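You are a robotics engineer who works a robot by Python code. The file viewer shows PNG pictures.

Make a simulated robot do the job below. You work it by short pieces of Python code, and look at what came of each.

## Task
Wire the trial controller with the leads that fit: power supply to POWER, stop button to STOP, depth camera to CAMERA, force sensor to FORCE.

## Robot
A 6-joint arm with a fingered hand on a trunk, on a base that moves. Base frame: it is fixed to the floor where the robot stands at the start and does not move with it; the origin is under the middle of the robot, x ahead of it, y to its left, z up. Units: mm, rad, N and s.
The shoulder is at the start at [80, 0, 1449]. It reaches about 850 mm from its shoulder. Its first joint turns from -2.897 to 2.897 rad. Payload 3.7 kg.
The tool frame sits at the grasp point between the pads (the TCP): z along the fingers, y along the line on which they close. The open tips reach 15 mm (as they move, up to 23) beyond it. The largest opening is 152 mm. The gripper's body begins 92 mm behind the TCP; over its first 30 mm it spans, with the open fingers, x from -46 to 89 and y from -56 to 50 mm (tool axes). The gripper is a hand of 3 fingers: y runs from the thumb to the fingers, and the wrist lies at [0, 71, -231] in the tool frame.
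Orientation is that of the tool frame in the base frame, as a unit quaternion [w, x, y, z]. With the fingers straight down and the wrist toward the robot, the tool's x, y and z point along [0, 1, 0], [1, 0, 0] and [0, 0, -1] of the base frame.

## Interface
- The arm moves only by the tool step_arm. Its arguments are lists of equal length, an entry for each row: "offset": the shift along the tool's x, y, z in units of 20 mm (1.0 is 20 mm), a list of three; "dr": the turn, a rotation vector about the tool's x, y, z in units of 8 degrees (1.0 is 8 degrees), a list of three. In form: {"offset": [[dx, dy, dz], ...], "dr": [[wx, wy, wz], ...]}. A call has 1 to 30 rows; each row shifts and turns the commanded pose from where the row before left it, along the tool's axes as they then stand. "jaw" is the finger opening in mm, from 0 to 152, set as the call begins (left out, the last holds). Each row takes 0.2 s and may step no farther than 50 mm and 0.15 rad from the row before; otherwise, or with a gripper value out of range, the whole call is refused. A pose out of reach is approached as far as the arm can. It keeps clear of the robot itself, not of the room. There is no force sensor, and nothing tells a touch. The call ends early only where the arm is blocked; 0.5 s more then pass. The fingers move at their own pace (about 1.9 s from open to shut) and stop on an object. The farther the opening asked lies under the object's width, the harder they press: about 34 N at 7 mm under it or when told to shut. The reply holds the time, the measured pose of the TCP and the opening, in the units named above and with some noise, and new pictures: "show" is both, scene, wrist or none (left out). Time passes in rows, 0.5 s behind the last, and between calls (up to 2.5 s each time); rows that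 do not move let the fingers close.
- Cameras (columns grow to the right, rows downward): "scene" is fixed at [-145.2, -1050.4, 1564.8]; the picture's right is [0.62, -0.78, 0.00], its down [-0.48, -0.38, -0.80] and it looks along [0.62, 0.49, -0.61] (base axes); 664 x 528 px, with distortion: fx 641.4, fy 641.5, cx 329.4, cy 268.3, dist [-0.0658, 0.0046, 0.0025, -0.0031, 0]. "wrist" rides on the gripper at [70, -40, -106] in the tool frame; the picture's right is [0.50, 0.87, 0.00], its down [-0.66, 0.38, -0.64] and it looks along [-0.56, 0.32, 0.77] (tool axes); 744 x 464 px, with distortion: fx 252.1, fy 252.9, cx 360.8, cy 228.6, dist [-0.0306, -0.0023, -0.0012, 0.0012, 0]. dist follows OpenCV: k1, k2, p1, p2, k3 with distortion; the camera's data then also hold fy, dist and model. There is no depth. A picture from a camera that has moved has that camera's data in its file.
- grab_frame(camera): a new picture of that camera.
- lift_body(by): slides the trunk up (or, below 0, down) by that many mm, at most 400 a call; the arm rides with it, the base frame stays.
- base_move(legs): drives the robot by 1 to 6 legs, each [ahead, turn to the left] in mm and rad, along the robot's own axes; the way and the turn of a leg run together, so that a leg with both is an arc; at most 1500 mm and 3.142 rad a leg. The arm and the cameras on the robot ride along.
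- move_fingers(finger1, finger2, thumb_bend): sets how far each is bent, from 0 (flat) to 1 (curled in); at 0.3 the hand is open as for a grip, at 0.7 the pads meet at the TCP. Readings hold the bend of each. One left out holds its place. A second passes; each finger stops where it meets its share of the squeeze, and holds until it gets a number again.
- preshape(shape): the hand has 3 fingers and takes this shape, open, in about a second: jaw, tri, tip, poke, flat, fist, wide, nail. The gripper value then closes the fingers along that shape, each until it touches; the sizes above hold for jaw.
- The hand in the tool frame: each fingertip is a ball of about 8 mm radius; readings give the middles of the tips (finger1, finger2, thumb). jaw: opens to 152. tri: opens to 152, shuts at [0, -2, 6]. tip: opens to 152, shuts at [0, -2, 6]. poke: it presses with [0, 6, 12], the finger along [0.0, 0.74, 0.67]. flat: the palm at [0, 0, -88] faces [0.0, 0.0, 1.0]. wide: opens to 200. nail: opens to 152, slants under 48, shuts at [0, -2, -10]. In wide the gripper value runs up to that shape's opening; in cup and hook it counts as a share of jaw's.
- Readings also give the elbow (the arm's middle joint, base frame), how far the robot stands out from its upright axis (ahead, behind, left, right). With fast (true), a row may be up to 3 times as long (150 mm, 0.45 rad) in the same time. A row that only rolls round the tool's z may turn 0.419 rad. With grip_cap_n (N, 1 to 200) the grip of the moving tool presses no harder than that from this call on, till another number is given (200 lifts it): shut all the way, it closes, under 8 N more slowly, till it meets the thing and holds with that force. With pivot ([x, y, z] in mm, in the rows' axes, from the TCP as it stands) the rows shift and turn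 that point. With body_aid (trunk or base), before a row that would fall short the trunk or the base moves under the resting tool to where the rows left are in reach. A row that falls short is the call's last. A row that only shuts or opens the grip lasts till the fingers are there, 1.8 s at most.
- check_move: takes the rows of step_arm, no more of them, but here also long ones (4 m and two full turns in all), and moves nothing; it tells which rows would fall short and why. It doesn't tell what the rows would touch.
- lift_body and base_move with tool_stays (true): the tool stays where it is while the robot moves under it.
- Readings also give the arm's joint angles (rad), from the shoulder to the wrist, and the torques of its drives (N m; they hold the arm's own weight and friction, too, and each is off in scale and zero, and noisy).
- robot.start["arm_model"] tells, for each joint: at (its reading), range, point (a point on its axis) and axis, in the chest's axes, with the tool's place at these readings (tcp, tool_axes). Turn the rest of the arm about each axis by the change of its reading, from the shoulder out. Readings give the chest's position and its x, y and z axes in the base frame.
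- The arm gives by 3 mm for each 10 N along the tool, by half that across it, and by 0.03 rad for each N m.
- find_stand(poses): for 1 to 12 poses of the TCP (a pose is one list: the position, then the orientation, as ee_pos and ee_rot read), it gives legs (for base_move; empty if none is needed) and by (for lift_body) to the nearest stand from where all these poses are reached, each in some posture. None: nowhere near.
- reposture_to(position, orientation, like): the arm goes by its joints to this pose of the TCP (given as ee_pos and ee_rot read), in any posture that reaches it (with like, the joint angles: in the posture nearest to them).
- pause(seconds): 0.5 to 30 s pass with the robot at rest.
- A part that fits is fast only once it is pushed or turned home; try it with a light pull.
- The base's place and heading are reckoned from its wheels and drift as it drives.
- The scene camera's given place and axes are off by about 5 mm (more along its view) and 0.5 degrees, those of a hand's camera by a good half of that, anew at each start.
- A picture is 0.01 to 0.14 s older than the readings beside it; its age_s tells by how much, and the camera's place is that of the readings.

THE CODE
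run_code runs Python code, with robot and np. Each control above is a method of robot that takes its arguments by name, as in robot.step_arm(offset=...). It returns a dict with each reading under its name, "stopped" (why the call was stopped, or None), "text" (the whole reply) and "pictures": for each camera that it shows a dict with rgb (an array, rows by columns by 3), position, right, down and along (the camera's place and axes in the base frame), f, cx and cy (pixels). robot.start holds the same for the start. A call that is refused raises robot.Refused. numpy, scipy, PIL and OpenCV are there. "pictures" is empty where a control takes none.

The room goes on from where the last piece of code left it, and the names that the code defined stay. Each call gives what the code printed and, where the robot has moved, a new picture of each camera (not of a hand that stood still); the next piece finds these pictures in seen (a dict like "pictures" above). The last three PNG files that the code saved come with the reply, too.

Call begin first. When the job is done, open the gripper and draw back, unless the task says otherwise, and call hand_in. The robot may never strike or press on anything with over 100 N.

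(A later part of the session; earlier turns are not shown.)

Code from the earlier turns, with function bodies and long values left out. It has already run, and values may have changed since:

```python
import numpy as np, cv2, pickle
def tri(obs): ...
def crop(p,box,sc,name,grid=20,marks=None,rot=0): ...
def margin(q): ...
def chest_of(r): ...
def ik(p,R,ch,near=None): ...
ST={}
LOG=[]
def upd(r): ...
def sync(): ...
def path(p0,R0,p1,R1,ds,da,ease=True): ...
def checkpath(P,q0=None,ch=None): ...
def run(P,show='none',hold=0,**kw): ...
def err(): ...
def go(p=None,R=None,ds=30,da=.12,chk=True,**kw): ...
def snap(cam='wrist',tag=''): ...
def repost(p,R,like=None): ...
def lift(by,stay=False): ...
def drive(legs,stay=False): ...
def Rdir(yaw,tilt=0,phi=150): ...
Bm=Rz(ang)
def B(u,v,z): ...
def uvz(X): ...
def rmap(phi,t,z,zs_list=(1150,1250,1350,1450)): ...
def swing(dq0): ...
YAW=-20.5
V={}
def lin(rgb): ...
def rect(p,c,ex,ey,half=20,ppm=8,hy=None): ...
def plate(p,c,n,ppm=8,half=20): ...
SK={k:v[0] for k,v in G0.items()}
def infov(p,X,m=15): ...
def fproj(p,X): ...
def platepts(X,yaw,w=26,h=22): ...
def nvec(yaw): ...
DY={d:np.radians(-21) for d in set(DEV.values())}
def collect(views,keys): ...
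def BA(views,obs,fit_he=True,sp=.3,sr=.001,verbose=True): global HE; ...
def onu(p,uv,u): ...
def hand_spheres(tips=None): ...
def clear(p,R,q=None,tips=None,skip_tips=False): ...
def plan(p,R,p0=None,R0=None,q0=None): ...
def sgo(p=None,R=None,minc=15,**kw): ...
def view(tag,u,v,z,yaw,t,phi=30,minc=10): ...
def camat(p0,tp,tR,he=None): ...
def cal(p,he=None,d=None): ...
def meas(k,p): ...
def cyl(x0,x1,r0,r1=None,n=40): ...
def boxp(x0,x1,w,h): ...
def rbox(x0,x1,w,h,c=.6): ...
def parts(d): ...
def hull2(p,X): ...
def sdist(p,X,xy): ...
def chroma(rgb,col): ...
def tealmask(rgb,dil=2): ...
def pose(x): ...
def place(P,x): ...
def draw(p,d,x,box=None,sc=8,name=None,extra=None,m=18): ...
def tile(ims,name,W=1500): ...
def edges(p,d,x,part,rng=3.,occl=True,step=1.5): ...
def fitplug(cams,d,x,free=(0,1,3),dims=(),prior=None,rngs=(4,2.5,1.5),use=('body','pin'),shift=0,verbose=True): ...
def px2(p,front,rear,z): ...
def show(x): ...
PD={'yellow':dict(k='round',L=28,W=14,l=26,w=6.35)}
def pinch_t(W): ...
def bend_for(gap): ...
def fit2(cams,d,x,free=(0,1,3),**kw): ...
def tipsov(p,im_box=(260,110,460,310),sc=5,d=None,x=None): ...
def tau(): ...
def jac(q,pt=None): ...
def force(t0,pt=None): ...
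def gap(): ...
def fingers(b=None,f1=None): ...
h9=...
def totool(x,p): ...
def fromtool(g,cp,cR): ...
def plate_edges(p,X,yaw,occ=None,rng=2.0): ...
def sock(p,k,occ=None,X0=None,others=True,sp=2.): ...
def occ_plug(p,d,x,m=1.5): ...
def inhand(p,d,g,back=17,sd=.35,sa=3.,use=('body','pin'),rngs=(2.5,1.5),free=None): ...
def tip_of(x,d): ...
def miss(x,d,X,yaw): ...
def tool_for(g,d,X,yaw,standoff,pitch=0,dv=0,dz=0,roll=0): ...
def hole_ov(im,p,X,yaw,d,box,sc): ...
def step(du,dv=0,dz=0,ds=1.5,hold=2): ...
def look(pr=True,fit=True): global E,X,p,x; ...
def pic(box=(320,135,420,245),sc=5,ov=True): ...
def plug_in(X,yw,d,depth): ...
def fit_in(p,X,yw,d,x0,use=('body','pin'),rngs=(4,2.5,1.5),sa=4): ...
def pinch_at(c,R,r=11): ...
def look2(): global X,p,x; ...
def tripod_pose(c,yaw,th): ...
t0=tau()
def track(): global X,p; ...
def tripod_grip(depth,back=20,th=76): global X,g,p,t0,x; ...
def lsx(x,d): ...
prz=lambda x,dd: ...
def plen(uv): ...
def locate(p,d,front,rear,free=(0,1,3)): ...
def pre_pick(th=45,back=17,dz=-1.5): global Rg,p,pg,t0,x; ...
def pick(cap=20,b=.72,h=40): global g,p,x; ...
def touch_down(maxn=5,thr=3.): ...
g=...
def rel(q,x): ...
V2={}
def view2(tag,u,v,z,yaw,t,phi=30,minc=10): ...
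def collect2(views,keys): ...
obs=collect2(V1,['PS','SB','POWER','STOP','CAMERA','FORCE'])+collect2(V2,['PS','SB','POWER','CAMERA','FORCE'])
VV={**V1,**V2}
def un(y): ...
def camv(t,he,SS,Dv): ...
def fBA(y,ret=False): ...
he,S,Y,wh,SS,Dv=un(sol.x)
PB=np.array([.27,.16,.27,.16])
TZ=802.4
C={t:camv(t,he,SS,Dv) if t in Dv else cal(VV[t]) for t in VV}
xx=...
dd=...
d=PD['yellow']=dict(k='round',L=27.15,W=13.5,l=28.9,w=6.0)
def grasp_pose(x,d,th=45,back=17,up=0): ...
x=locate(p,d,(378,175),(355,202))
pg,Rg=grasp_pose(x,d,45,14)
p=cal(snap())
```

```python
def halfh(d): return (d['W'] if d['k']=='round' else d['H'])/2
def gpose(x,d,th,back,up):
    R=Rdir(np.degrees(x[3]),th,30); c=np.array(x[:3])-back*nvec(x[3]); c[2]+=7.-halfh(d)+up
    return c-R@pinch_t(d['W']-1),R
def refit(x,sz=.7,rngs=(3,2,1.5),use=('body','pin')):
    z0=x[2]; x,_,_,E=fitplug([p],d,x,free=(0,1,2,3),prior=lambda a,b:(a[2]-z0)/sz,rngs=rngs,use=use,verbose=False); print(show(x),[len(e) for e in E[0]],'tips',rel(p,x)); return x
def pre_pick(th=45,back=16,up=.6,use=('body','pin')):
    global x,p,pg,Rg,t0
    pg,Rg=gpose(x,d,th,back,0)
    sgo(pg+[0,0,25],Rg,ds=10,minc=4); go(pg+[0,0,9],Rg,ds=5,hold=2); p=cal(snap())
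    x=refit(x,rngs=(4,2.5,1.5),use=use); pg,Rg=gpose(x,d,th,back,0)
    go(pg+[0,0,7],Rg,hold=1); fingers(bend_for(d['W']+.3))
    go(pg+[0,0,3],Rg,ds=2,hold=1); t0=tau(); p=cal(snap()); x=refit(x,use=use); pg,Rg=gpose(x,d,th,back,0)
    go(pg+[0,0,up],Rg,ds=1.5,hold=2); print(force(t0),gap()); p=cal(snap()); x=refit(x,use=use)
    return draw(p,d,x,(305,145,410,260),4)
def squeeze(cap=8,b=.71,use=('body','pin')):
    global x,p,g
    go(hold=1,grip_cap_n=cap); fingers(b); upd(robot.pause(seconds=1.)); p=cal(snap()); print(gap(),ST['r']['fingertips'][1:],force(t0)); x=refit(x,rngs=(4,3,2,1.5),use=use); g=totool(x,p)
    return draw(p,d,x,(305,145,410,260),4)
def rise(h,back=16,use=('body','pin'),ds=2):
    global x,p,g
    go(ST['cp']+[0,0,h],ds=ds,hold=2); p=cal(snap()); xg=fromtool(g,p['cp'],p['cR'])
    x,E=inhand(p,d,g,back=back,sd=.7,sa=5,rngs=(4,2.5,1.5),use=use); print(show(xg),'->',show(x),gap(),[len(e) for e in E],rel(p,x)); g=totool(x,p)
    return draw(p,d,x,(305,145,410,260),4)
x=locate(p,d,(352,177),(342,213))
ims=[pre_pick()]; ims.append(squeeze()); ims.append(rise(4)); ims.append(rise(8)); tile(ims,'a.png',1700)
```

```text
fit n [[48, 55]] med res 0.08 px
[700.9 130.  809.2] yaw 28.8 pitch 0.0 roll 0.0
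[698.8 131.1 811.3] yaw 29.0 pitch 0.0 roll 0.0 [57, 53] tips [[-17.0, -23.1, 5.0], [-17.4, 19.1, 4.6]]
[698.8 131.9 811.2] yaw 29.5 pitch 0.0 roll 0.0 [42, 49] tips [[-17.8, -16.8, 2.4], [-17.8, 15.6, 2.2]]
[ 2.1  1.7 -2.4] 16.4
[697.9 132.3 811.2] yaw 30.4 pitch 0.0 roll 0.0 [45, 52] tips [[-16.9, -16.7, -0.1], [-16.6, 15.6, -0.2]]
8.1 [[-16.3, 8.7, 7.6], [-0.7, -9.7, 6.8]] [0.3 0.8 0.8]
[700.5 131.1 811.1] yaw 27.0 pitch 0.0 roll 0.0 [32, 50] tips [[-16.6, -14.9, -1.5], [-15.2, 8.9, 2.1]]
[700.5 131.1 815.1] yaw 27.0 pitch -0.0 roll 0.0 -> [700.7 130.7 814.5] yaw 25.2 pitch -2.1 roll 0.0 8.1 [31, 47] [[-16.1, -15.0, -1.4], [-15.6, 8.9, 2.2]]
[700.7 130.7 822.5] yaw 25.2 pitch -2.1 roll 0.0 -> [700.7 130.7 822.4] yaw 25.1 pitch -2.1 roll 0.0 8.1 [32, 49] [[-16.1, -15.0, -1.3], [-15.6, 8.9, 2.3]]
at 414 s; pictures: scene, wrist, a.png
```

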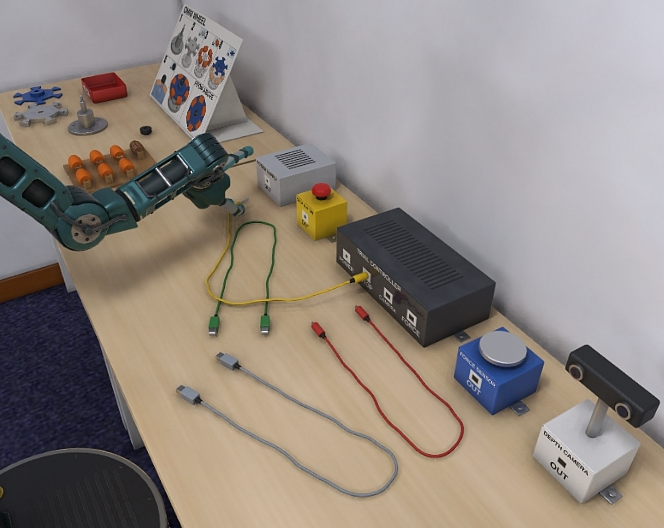

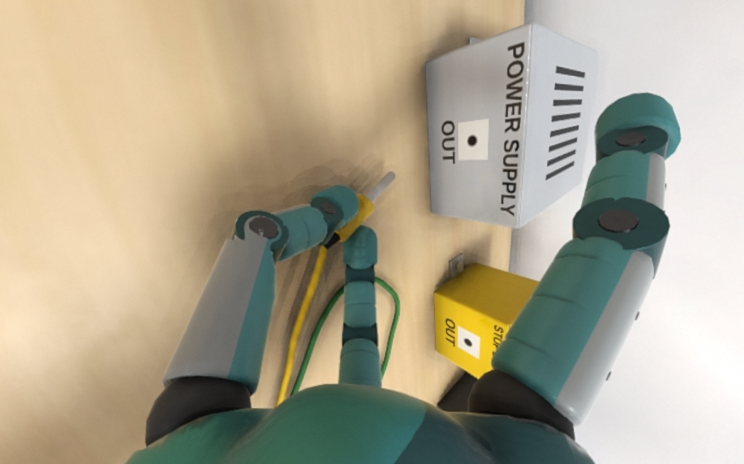

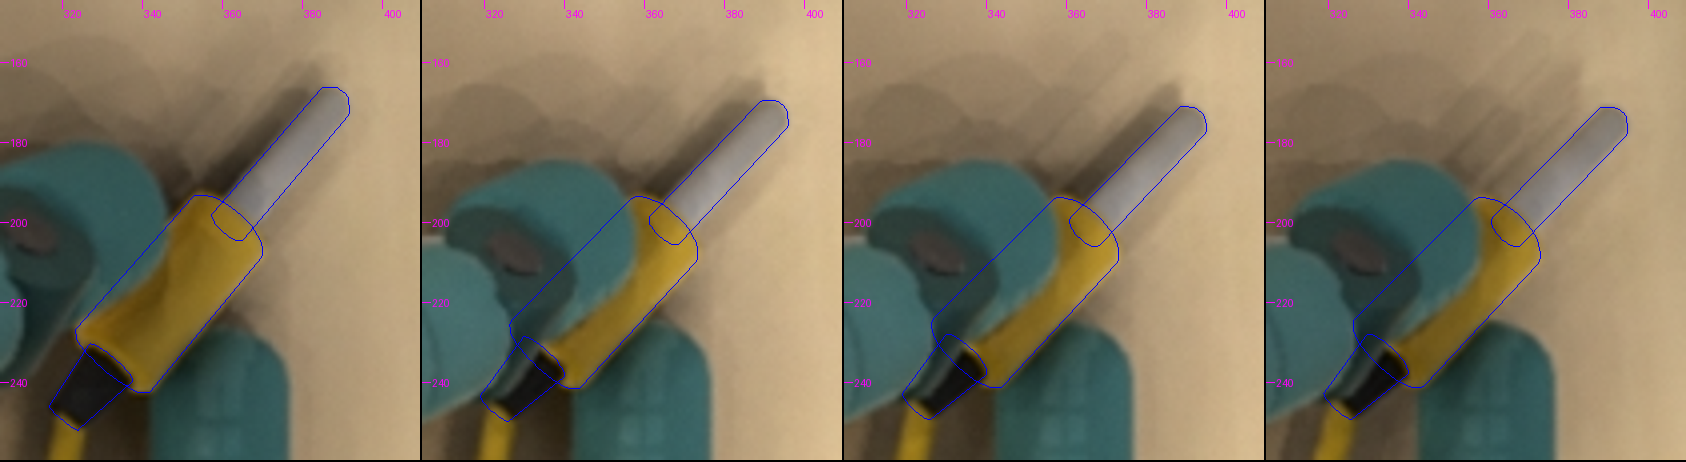

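```python
q=cal(LOG[-3]); 
for kk in ('PS','SB'):
    Xk,n=sock(q,kk,None,sp=1.); print(kk,uvz(Xk-SK[kk]),n)
def regrade(q,x,z,use=('body','pin')):
    "slide pose x along the line of sight to height z, refit on that plane"
    c=place(np.array([[-5,0,0.]]),x)[0]; dv=c-q['position']; x=x.copy(); x[:3]+=dv*(z-c[2])/dv[2]; x[4]=0; x[2]=z
    x,_,_,_=fitplug([q],d,x,free=(0,1,3),rngs=(2,1.5),use=use,verbose=False); return x
xq=regrade(q,fromtool(g,q['cp'],q['cR']),TZ+6.75); print(show(xq),rel(q,xq)); g=totool(xq,q)
p=cal(LOG[-1]); x,E=inhand(p,d,g,back=16,sd=.25,sa=3); print(show(x),rel(p,x)); g=totool(x,p)
k='SB'; yw=DY['SB']; X=SK[k].copy()
go(ST['cp']+[0,0,35],ds=6)
pi_,Ri=tool_for(g,d,X,yw,22)
sgo(pi_+B(-25,40,15),Ri,ds=10,da=.06,minc=10); sgo(pi_,Ri,ds=6,hold=3,minc=8); t0=tau()
m=look(); pic((320,110,440,250),6).save('a.png')
```

```text
PS [-1.3  1.  -0. ] [[23, 19, 19, 19]]
SB [ 1.3  0.4 -0.1] [[23, 19, 23, 19]]
[702.3 130.5 809.2] yaw 27.2 pitch 0.0 roll 0.0 [[-18.0, -13.5, 0.5], [-16.5, 10.3, 4.1]]
[702.3 130.2 820.6] yaw 25.8 pitch -1.5 roll 0.0 [[-17.5, -13.6, 0.6], [-16.7, 10.3, 4.2]]
miss [-22.7   -0.42   0.13] (rigid [-22.64  -0.24   0.14] ) yaw -0.3 pitch 0.1 roll 0.0 sock [784.9 -25.2 840.4] F [0. 0. 0.] gap 8.1
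at 422 s; pictures: scene, wrist, a.png
```

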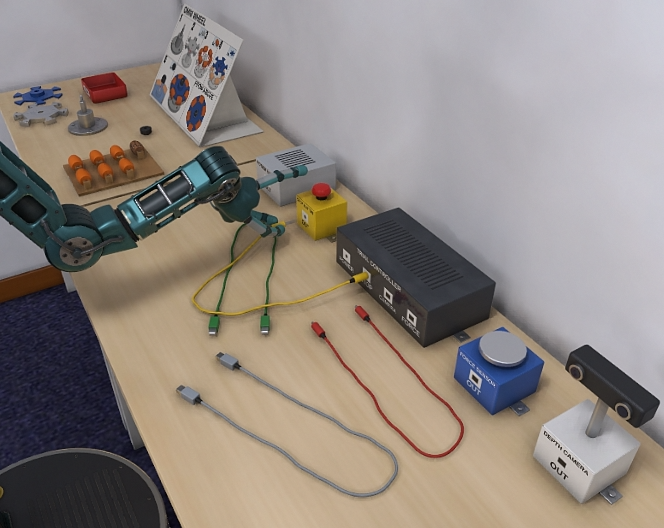

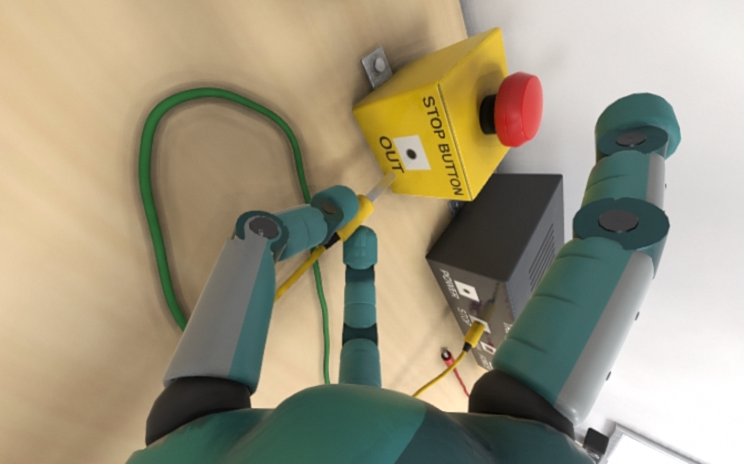

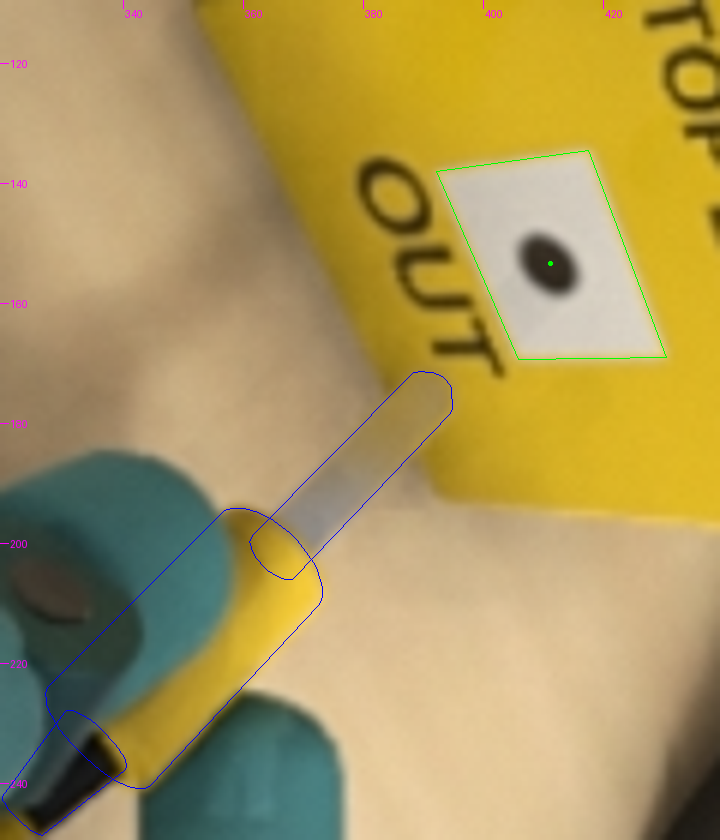

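```python
print('mushroom',uvz(tri([(cal(V2['m20']),(370,43)),(p,(528,107))])[0]))
Cs,rs=hand_spheres(); pf=ST['cp']+nvec(yw)*35; print(uvz(pf+Cs[:7]@ST['cR'].T),rs[:7])
g=totool(x,p); ims=[]
step(14,-m[1],-m[2],ds=3); m=look(); ims.append(pic((320,135,420,245),5,False))
step(-m[0]-2.5,-.7*m[1],-.7*m[2]); t0=tau(); m=look(); ims.append(pic((320,135,420,245),5,False)); ims.append(pic())
tile(ims,'a.png',1700)
```

```text
mushroom [825.9 -26.  897.7]
[[820.8 -19.  945.1]
 [805.4 -19.9 948.3]
 [790.  -20.7 951.6]
 [774.9 -21.4 950.4]
 [759.8 -22.1 949.3]
 [735.5 -23.2 947.1]
 [711.2 -24.3 945. ]] [ 8.5  9.   9.   9.  11.  11.  14. ]
miss [-8.45  0.15 -0.04] (rigid [-8.42  0.12 -0.09] ) yaw -0.2 pitch 0.1 roll 0.0 sock [784.6 -25.3 840.5] F [ 2.1  0.6 -2.3] gap 8.1
miss [-2.58  0.56  0.31] (rigid [-2.56  0.36  0.06] ) yaw 0.0 pitch 0.4 roll 0.0 sock [784.6 -25.6 840.3] F [0. 0. 0.] gap 8.1
at 425 s; pictures: scene, wrist, a.png
```

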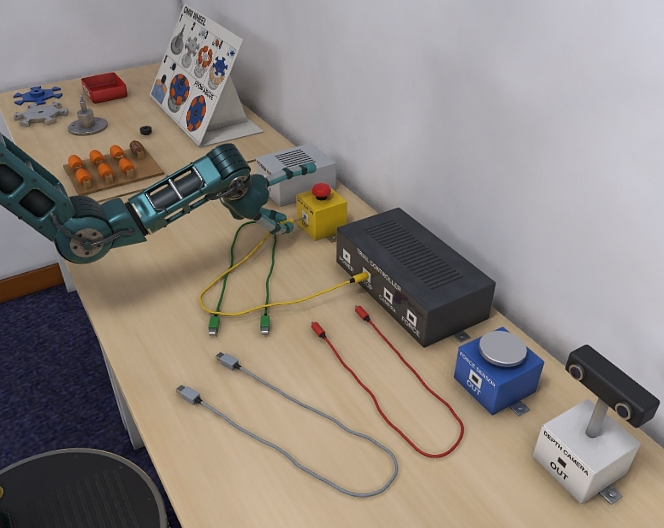

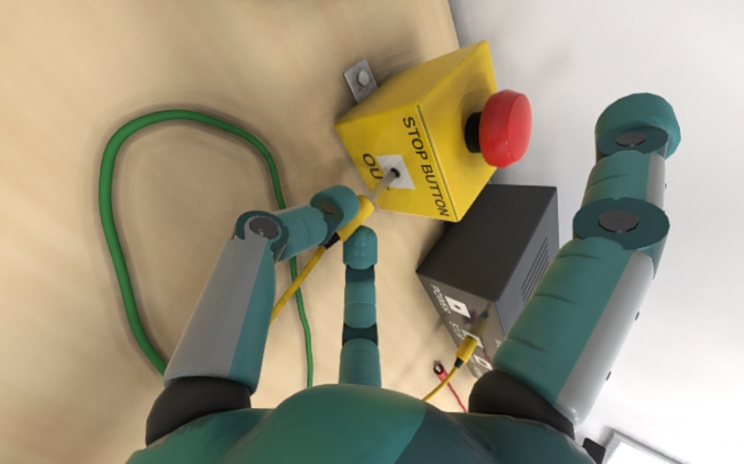

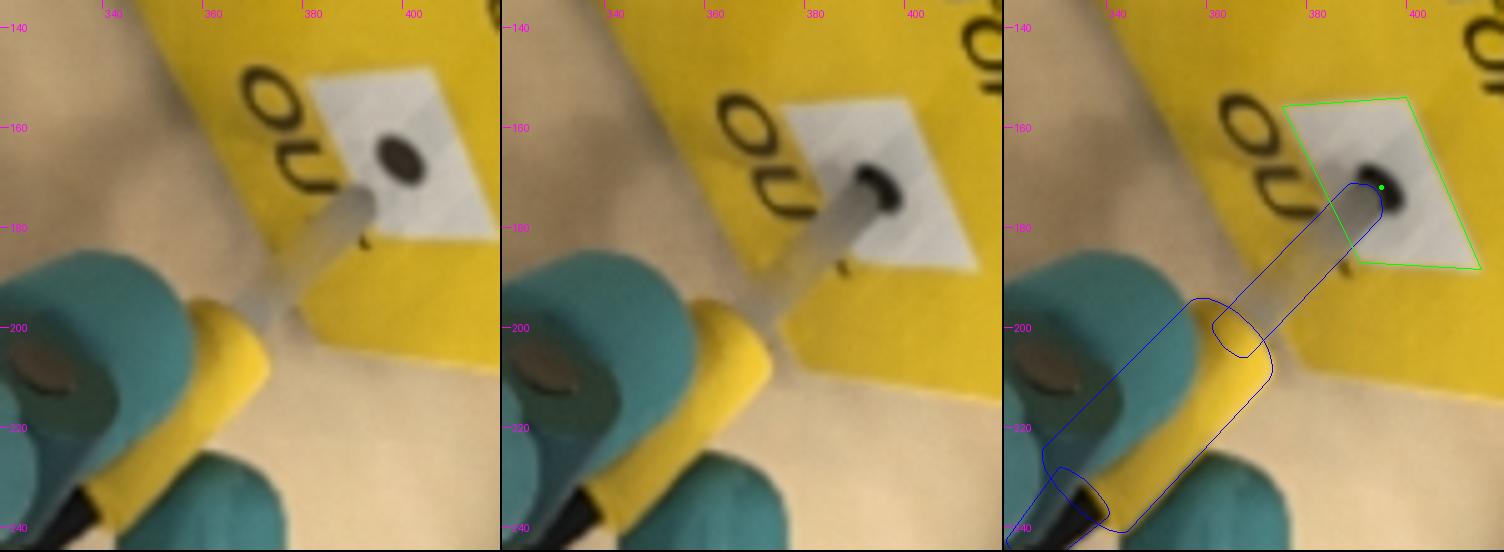

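```python
def feed(n,ds=2,fmax=3.,smax=1.,target=99,box=(320,140,410,245),gain=(.4,.3)):
    global m,x
    ims=[]
    for i in range(n):
        step(min(ds,max(.5,target-m[0])),-gain[0]*m[1],-gain[1]*m[2]); m=look(pr=False,fit=False); F=force(t0)
        xb,E=inhand(p,d,g,back=14,sd=1.5,sa=3,use=('body',),rngs=(4,2,1.5)); sl=(xb[:3]-x[:3])@Bm
        print('depth/side/up',m.round(1),'F',F,'body shift',sl.round(1),gap()); ims.append(pic(box,3.6,False))
        if F[0]<-fmax or abs(sl[0])>smax or m[0]>target-.3: break
    return ims
ims=feed(8,target=12); tile(ims,'a.png',1700)
```

```text
depth/side/up [0.2 0.2 0.1] F [ 0.2 -0.1 -0.2] body shift [ 0. -0.  0.] 8.1
depth/side/up [ 2.4 -0.5 -0.1] F [ 0.3  0.3 -0.3] body shift [ 0.1  0.2 -0. ] 8.1
depth/side/up [3.7 0.5 0.1] F [ 0.9  0.6 -1.5] body shift [0.1 0.  0.1] 8.1
depth/side/up [ 5.5 -0.4 -0.2] F [ 0.4  0.1 -0.2] body shift [0.3 0.2 0.1] 8.1
depth/side/up [6.7 0.1 0.3] F [ 0.   0.6 -0.3] body shift [0.2 0.2 0.1] 8.1
depth/side/up [8.2 0.2 0.7] F [ 0.3  1.  -1.4] body shift [-0.6  0.1 -0.2] 8.1
depth/side/up [10.1 -0.2 -0.4] F [-4.9  0.   2.9] body shift [-2.  -0.  -0.2] 8.1
at 432 s; pictures: scene, wrist, a.png
```

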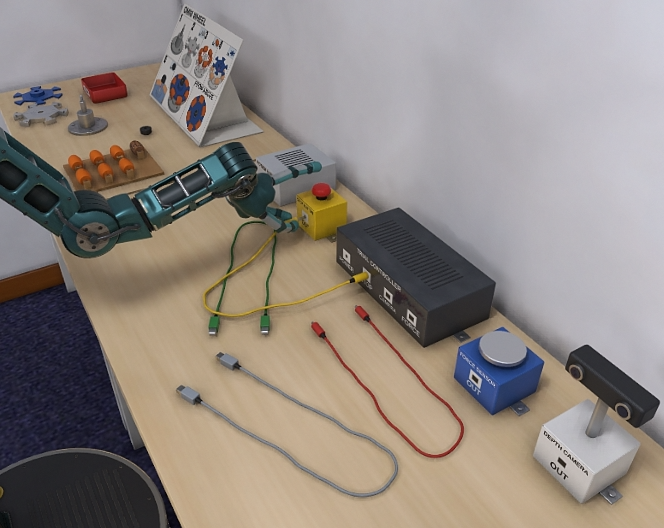

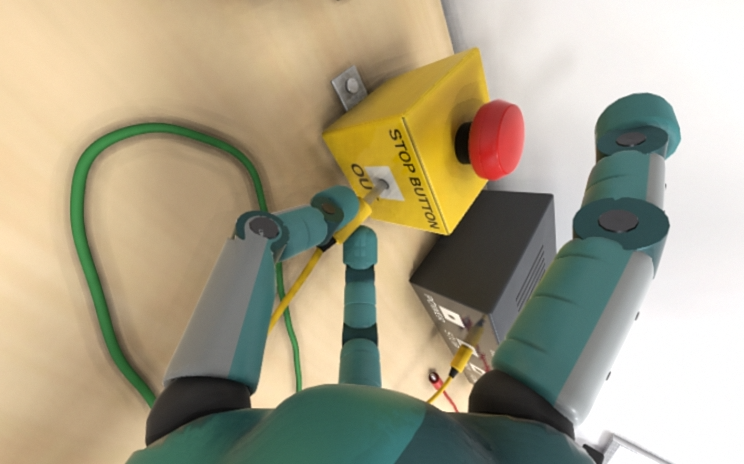

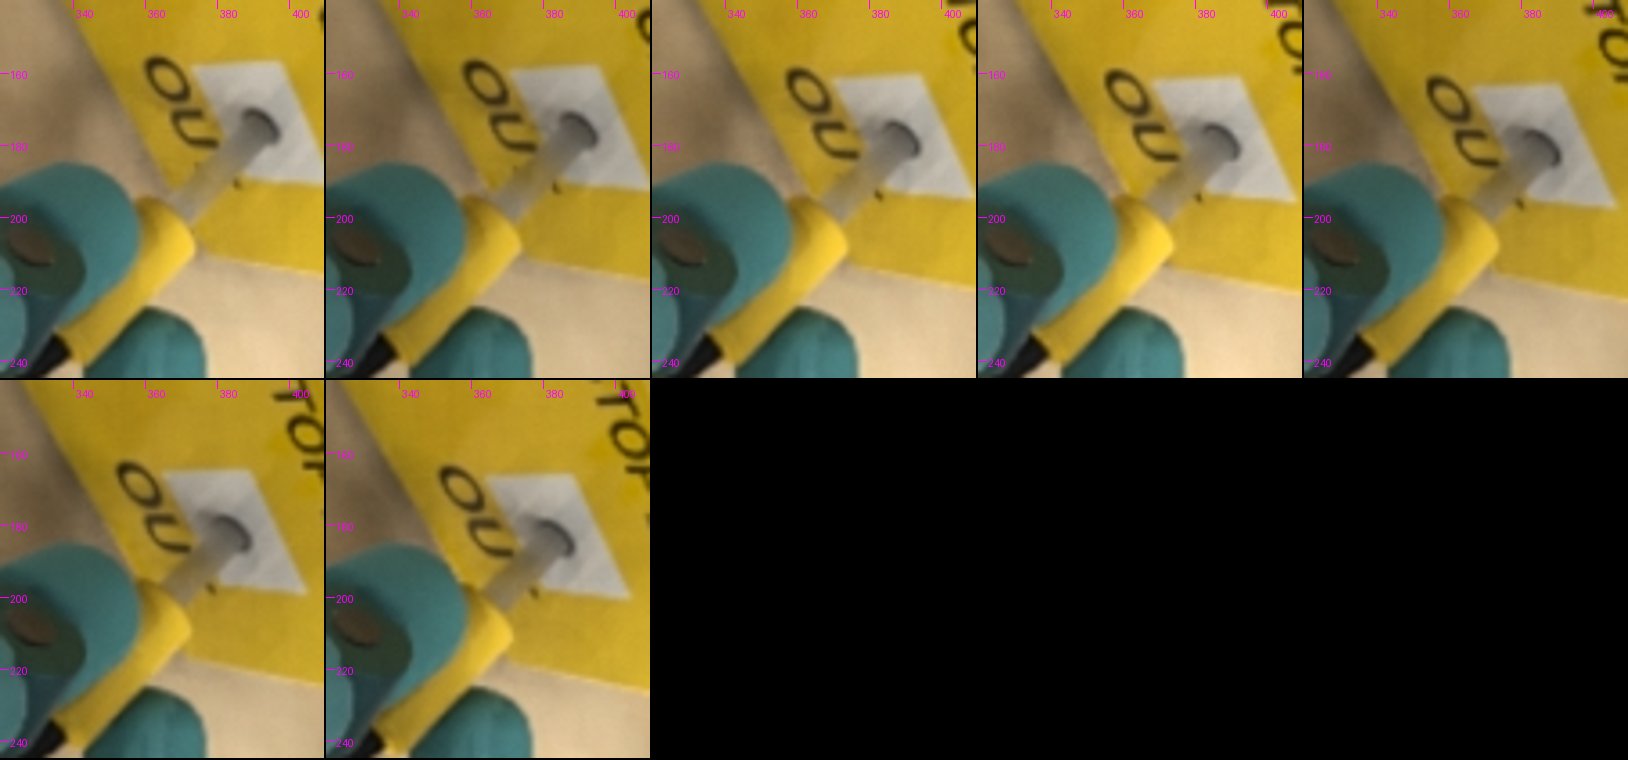

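```python
def release_and_see(depth,backoff=16):
    global p,X,x
    step(-1); fingers(bend_for(d['W']+8)); step(-backoff,0,3,ds=4); p=cal(snap()); x=plug_in(X,yw,d,depth)
    X,n=sock(p,k,occ_plug(p,d,x,3),X0=X,sp=2); x=fit_in(p,X,yw,d,plug_in(X,yw,d,depth),use=('body',)); print(uvz(X),n)
    return [pic((320,120,440,250),5,False),pic((320,120,440,250),5)]
tile(release_and_see(8),'a.png')
```

```text
depth 7.8 of 28.9 yaw 0.0 pitch 0.6 roll 0.0 [63]
[784.2 -25.8 841. ] [[13, 19, 10, 19]]
at 436 s; pictures: scene, wrist, a.png
```

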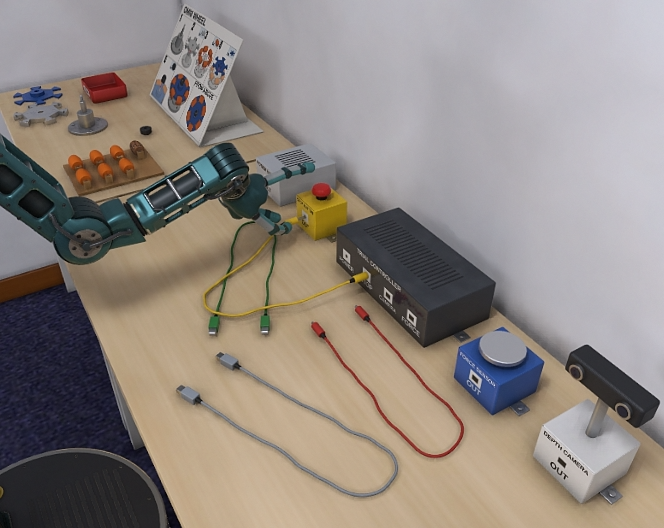

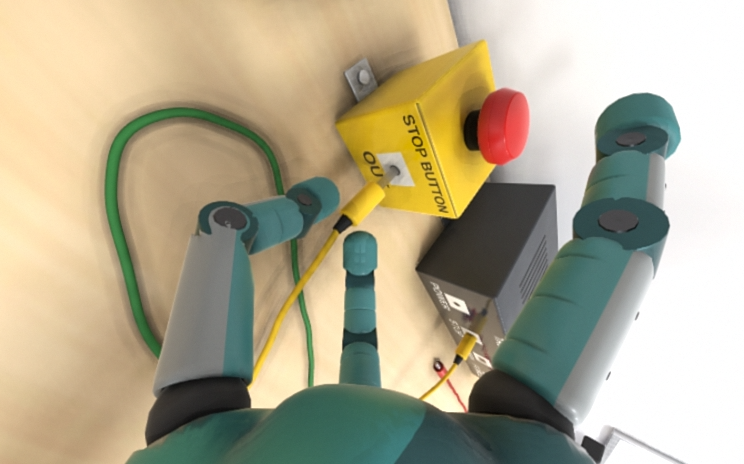

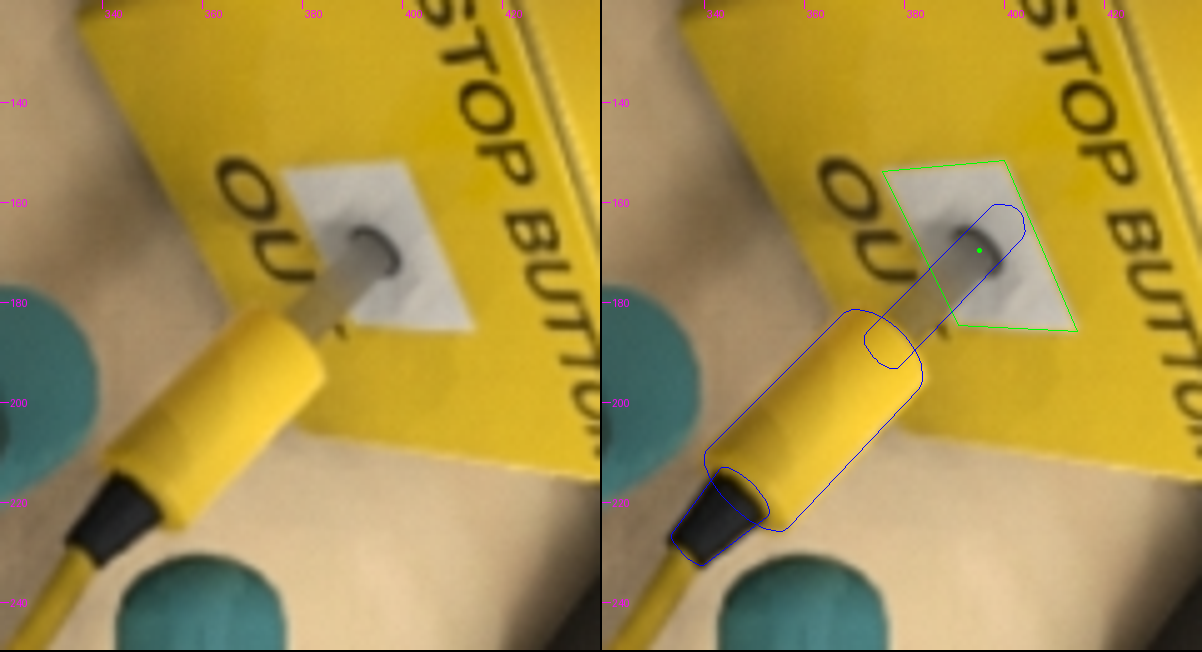

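```python
def to_tripod(depth,th=76,back=19):
    global p,X,x
    cb=X-nvec(yw)*(d['l']-depth+back); pt,Rt=tripod_pose(cb-nvec(yw)*20+[0,0,3],yw,th)
    pe,_=tripod_pose(X-nvec(yw)*(back-14),yw,th); r1=plan(pt,Rt); assert r1, 'no path'; r2=plan(pe,Rt,pt,Rt,r1[2]); print(r1,r2); assert r2
    sgo(pt,Rt,ds=5,da=.06,minc=8); go(hold=8,jaw=d['W']+9)
    p=cal(snap()); x=plug_in(X,yw,d,depth); X,n=sock(p,k,occ_plug(p,d,x,3),X0=X,sp=1); print(uvz(X),n); x=plug_in(X,yw,d,depth)
    return pic((310,135,420,250),4)
def tripod_grip(depth,back=19,th=76):
    global p,X,x,g,t0
    for i in range(2):
        cb=X-nvec(yw)*(d['l']-depth+back); pt,Rt=tripod_pose(cb,yw,th); go(pt,Rt,ds=3,hold=2)
        p=cal(snap()); x=plug_in(X,yw,d,depth); X,n=sock(p,k,occ_plug(p,d,x,4),X0=X,sp=.7); x=plug_in(X,yw,d,depth); print(uvz(X),n)
    im=pic((310,135,420,250),4)
    g=totool(x,p); t0=tau(); r=go(hold=6,jaw=0,grip_cap_n=200); print(r['fingertips'],r['finger_gap'],force(t0),ST['q']); return im
ims=[to_tripod(7.8)]; ims.append(tripod_grip(7.8)); p=cal(snap()); ims.append(pic((310,135,420,250),4,False)); tile(ims,'a.png')
```

```text
(np.float64(0.4998327603855355), np.float64(17.752372864204858), array([ 0.006,  0.119,  0.   ,  1.514,  0.806, -0.887,  0.341])) (np.float64(1.0776024408195952), np.float64(-8.5), array([ 0.005,  0.295,  0.   ,  1.257,  0.857, -0.832,  0.262]))
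[783.8 -25.3 840.6] [[23, 10, 13, 19]]
[783.3 -25.4 840.4] [[19, 0, 13, 19]]
[782.9 -25.4 840.2] [[19, 0, 13, 19]]
[[7.5, 5.0, 5.5], [-10.2, 6.3, 4.7], [0.0, -11.5, 5.6]] 12.1 [-1.3 -0.3  1.8] [ 0.007  0.18   0.     1.421  0.82  -0.864  0.311]
at 447 s; pictures: scene, wrist, a.png
```

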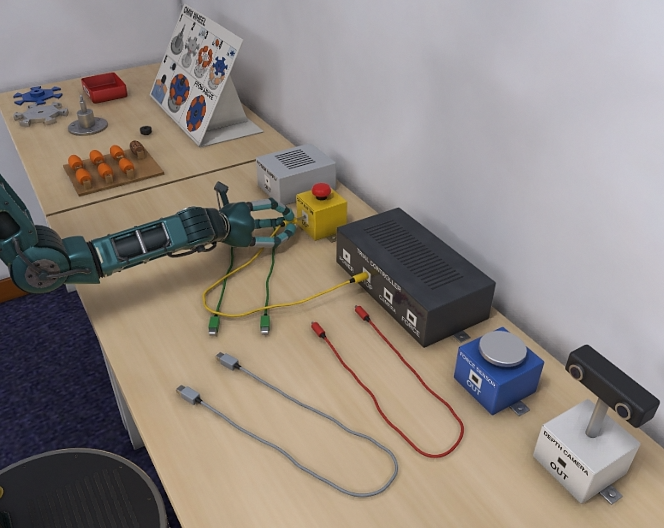

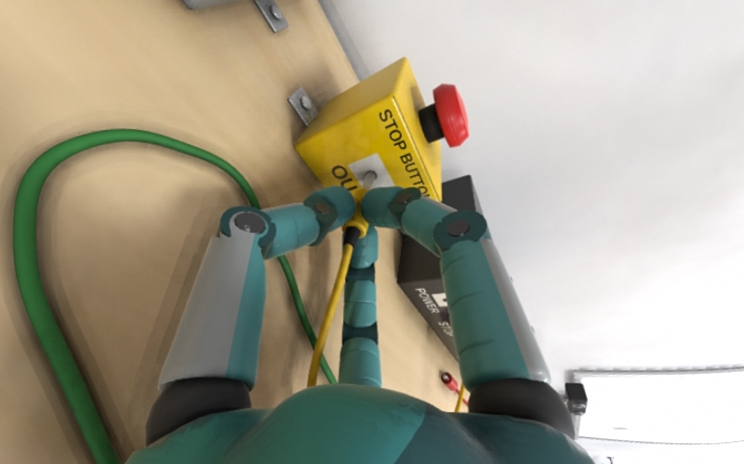

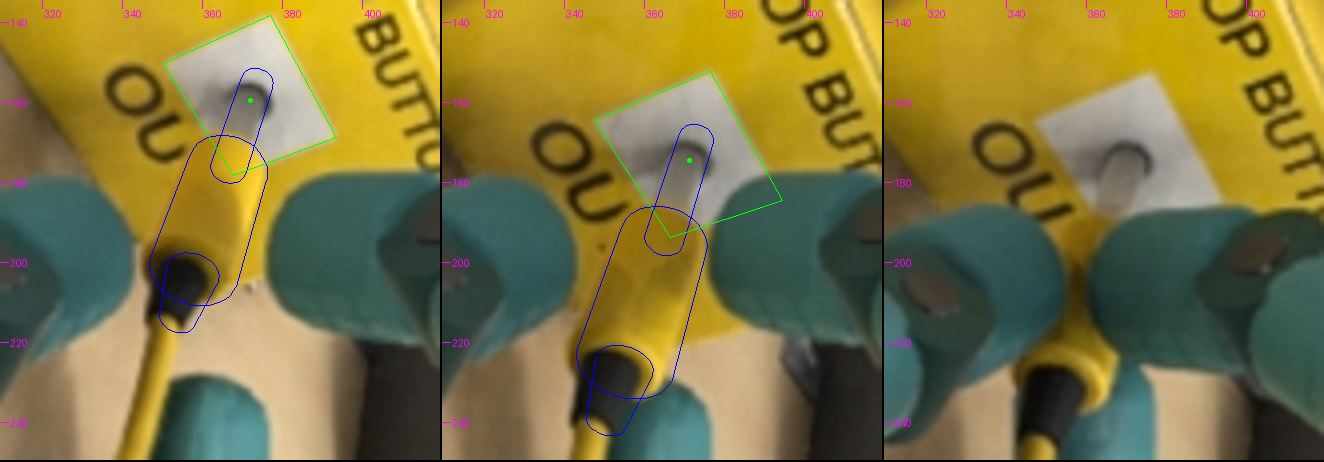

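```python
h9=h9.replace("[y[:3]/sp,y[3:]/.004]","[np.array([y[:3]@n,y[:3]@ex,y[2]])/sp,y[3:]/.004]"); open('h9.py','w').write(h9)
_PB=PB.copy(); exec(h9); PB=_PB; CSP=70.
def push(n,ds=3,fmax=19,box=(325,150,405,250)):
    global p,X
    ims=[]
    for i in range(n):
        if ds: step(ds,ds=1)
        F=force(t0); p=cal(snap()); xg=fromtool(g,p['cp'],p['cR'])
        Xc,nn=sock(p,k,occ_plug(p,d,xg,3),X0=X-nvec(yw)*F[0]/2.2,sp=np.array([3,.2,.2]))
        print('depth',miss(xg,d,Xc,yw).round(1),'give %.1f'%((Xc-X)@nvec(yw)),'F',F,ST['r']['finger_gap']); ims.append(pic(box,3,False))
        if F[0]<-fmax: break
    return ims
tile(push(13),'a.png',1700)
```

```text
depth [10.2 -0.5  0.2] give 0.6 F [-2.6 -0.1  1.7] 12.1
depth [12.  -0.1  0.1] give 1.8 F [-4.7 -0.9  2.2] 12.7
depth [14.6  0.   0.1] give 2.2 F [-4.5 -0.6  1.9] 12.6
depth [16.7 -0.2  0.4] give 3.1 F [-5.  -0.2  1.8] 12.7
depth [19.7  0.   0.1] give 3.1 F [-6.7 -0.3  2.2] 12.8
depth [21.2  0.4  0. ] give 4.6 F [-9.4 -0.9  1.6] 12.8
depth [21.8  0.3 -0. ] give 7.0 F [-14.6  -0.7   3. ] 12.7
depth [27. -0.  0.] give 4.8 F [-10.5  -1.    2.7] 12.7
depth [30.  0.  0.] give 4.8 F [-10.9  -0.8   2.2] 12.7
depth [32.3  0.   0. ] give 5.5 F [-13.2  -1.6   2.8] 12.8
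depth [32.7 -0.  -0. ] give 8.1 F [-17.4  -1.7   2.5] 12.6
depth [33.2 -0.  -0. ] give 10.6 F [-20.1  -1.5   3.7] 12.7
at 472 s; pictures: scene, wrist, a.png
```

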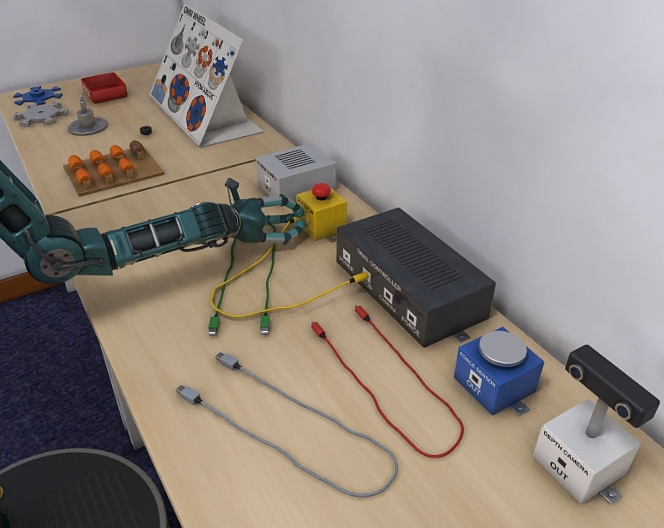

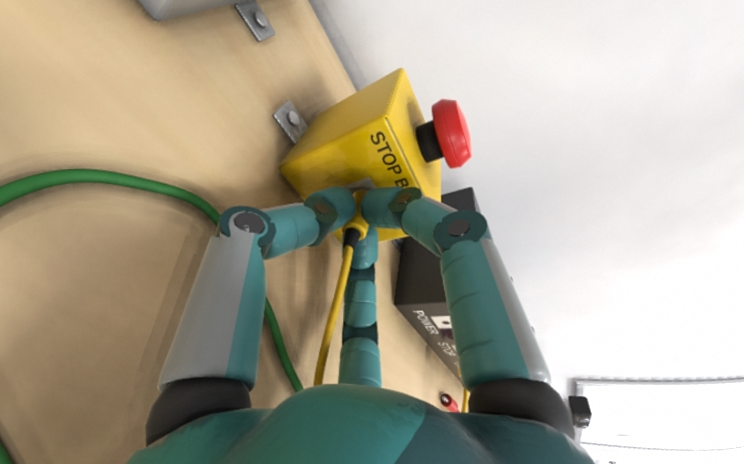

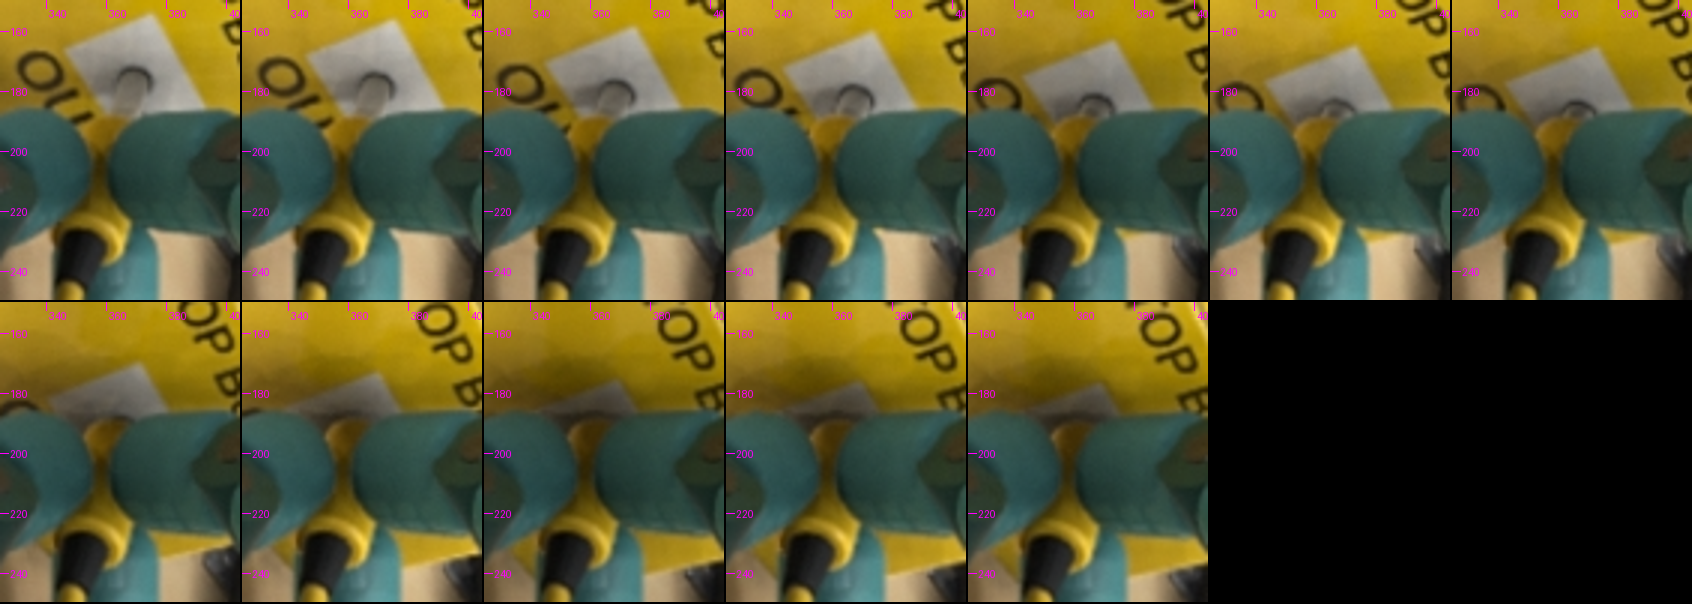

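```python
def finish(unload,pull=3):
    global p,X,x
    step(-unload,ds=1.5); push(1,0)
    if pull:
        step(-pull,ds=1); push(1,0); step(pull+5,ds=1.5); push(1,0); step(-5,ds=1.5)
    go(hold=5,jaw=d['W']+13); step(-24,0,3,ds=4); fingers(f1=f1open)
    c=X-nvec(yw)*58+[0,0,12]; Rp=Rdir(np.degrees(yw),45,30); sgo(pinch_at(c,Rp),Rp,ds=5,da=.08,minc=8,hold=2)
    p=cal(snap()); x=plug_in(X,yw,d,d['l']); X,n=sock(p,k,occ_plug(p,d,x,3),X0=X,sp=1); x=plug_in(X,yw,d,d['l']); print(uvz(X),n)
    x=fit_in(p,X,yw,d,x,use=('body',))
    return [pic((335,115,445,225),6,False),pic((335,115,445,225),6)]
f1open=0.
tile(finish(10.5),'a.png')
```

```text
depth [32.  0.  0.] give 1.3 F [-4.8 -0.4  0.5] 12.5
depth [31.5  0.  -0. ] give -1.2 F [-0.6  0.8  1. ] 12.5
depth [32.4 -0.  -0. ] give 5.9 F [-13.1  -0.6   2.4] 12.5
[783.4 -25.1 839.4] [[11, 10, 7, 19]]
depth 28.9 of 28.9 yaw 0.8 pitch -0.2 roll 0.0 [56]
at 488 s; pictures: scene, wrist, a.png
```

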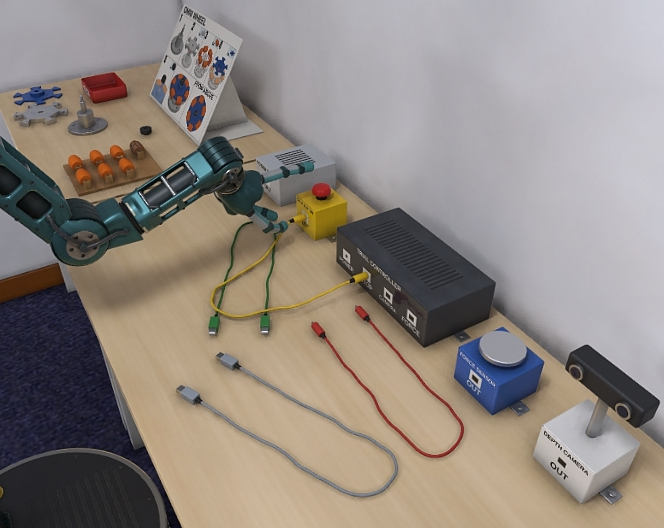

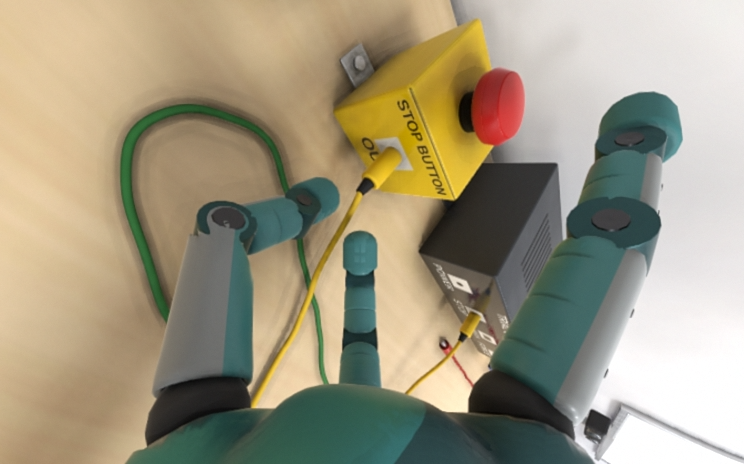

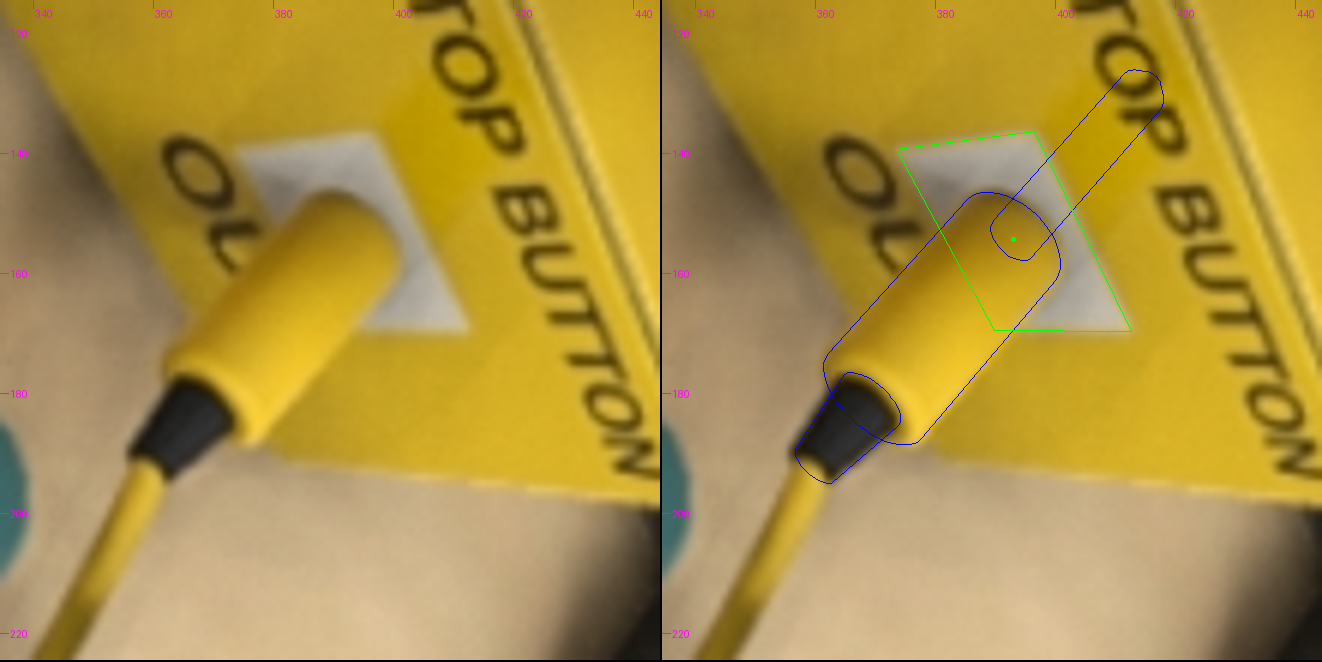

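```python
sgo(ST['cp']+B(-20,0,60),ds=10,minc=8)
C={t:camv(t,he,SS,Dv) if t in Dv else cal(VV[t]) for t in VV}
dr_=dict(k='round',L=27.15,W=13.5,l=10,w=5.5); ims=[]; RX={}
for nm,x0,vs in (('A',np.r_[B(646,-299,809),np.radians(YAW+97),0,0],('m9','m10','m3','m6','m7')),('B',np.r_[B(720,-303,809),np.radians(YAW+90),0,0],('m9','m10','m3','m8','m7','m4'))):
    cams=[C[t] for t in vs]
    xx,_,cams,_=fitplug(cams,dr_,x0,free=(0,1,3),rngs=(9,7,5,3),use=('body',),shift=.5,verbose=False)
    xx,dd,cams,E=fitplug(cams,dr_,xx,free=(0,1,2,3),dims=('L','W','l','w'),rngs=(3,2.5,2,1.5),shift=.4); print(nm,lsx(xx,dd)); RX[nm]=xx
    ims+=[draw(c,dd,xx,sc=6,m=6) for c in cams]
tile(ims,'a.png',1700)
def pinch_pose(c,hd,th,phi,W=12.5):
    "phi: tool direction of the pin; the pinching pair lies across it"
    R=Rdir(np.degrees(hd),th,phi); a=np.array([np.cos(np.radians(phi)),np.sin(np.radians(phi)),0]); sg=-1 if (phi-30)%120==0 else 1
    return c-R@(sg*a*(W+15)/1.732/2+[0,0,6.]),R
def scan(pts,zs_list=(1290,1350,1400,1450),ths=(0,),phis=(30,90,150,210,270,330)):
    for zs in zs_list:
        ch=(np.r_[ST['ch'][0][:2],zs],ST['ch'][1])
        for th in ths:
          for phi in phis:
            P=[pinch_pose(B(u,v,z),np.radians(YAW+h),th,phi) for u,v,z,h in pts]
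            for q0 in ik(*P[0],ch):
                ok=True;q=q0;mm=9
                for a,b in zip(P,P[1:]):
                    ok,m_,q=checkpath(path(*a,*b,20,.1),q,ch)
                    if not ok: break
                    mm=min(mm,m_)
                if ok: print(zs,th,phi,round(min(mm,margin(q0)),2),q0.round(2),q.round(2))
print('A'); scan([(646,-314,809,97),(646,-314,880,97),(590,-100,880,60),(680,140,880,10),(680,140,809,10)])
print('B'); scan([(720,-318,809,90),(700,-318,880,90),(660,-170,880,0),(660,-170,809,0)])
```

```text
fit n [[47, 16], [52, 18], [16, 14], [34, 9], [42, 18]] med res 0.12 px
A [ 646.3 -299.9  808.2] yaw 87.5 pitch 0.0 roll 0.0 {'L': 25.39, 'W': 13.45, 'l': 11.0, 'w': 4.74}
  fit n [[128, 101], [0, 91], [160, 63], [169, 61], [99, 62], [180, 6]] med res 0.83 px
B [ 723.2 -302.5  810.9] yaw 93.1 pitch 0.0 roll 0.0 {'L': 187.91, 'W': 3.98, 'l': 351.18, 'w': 4.44}
A
B
at 490 s; pictures: scene, wrist
```

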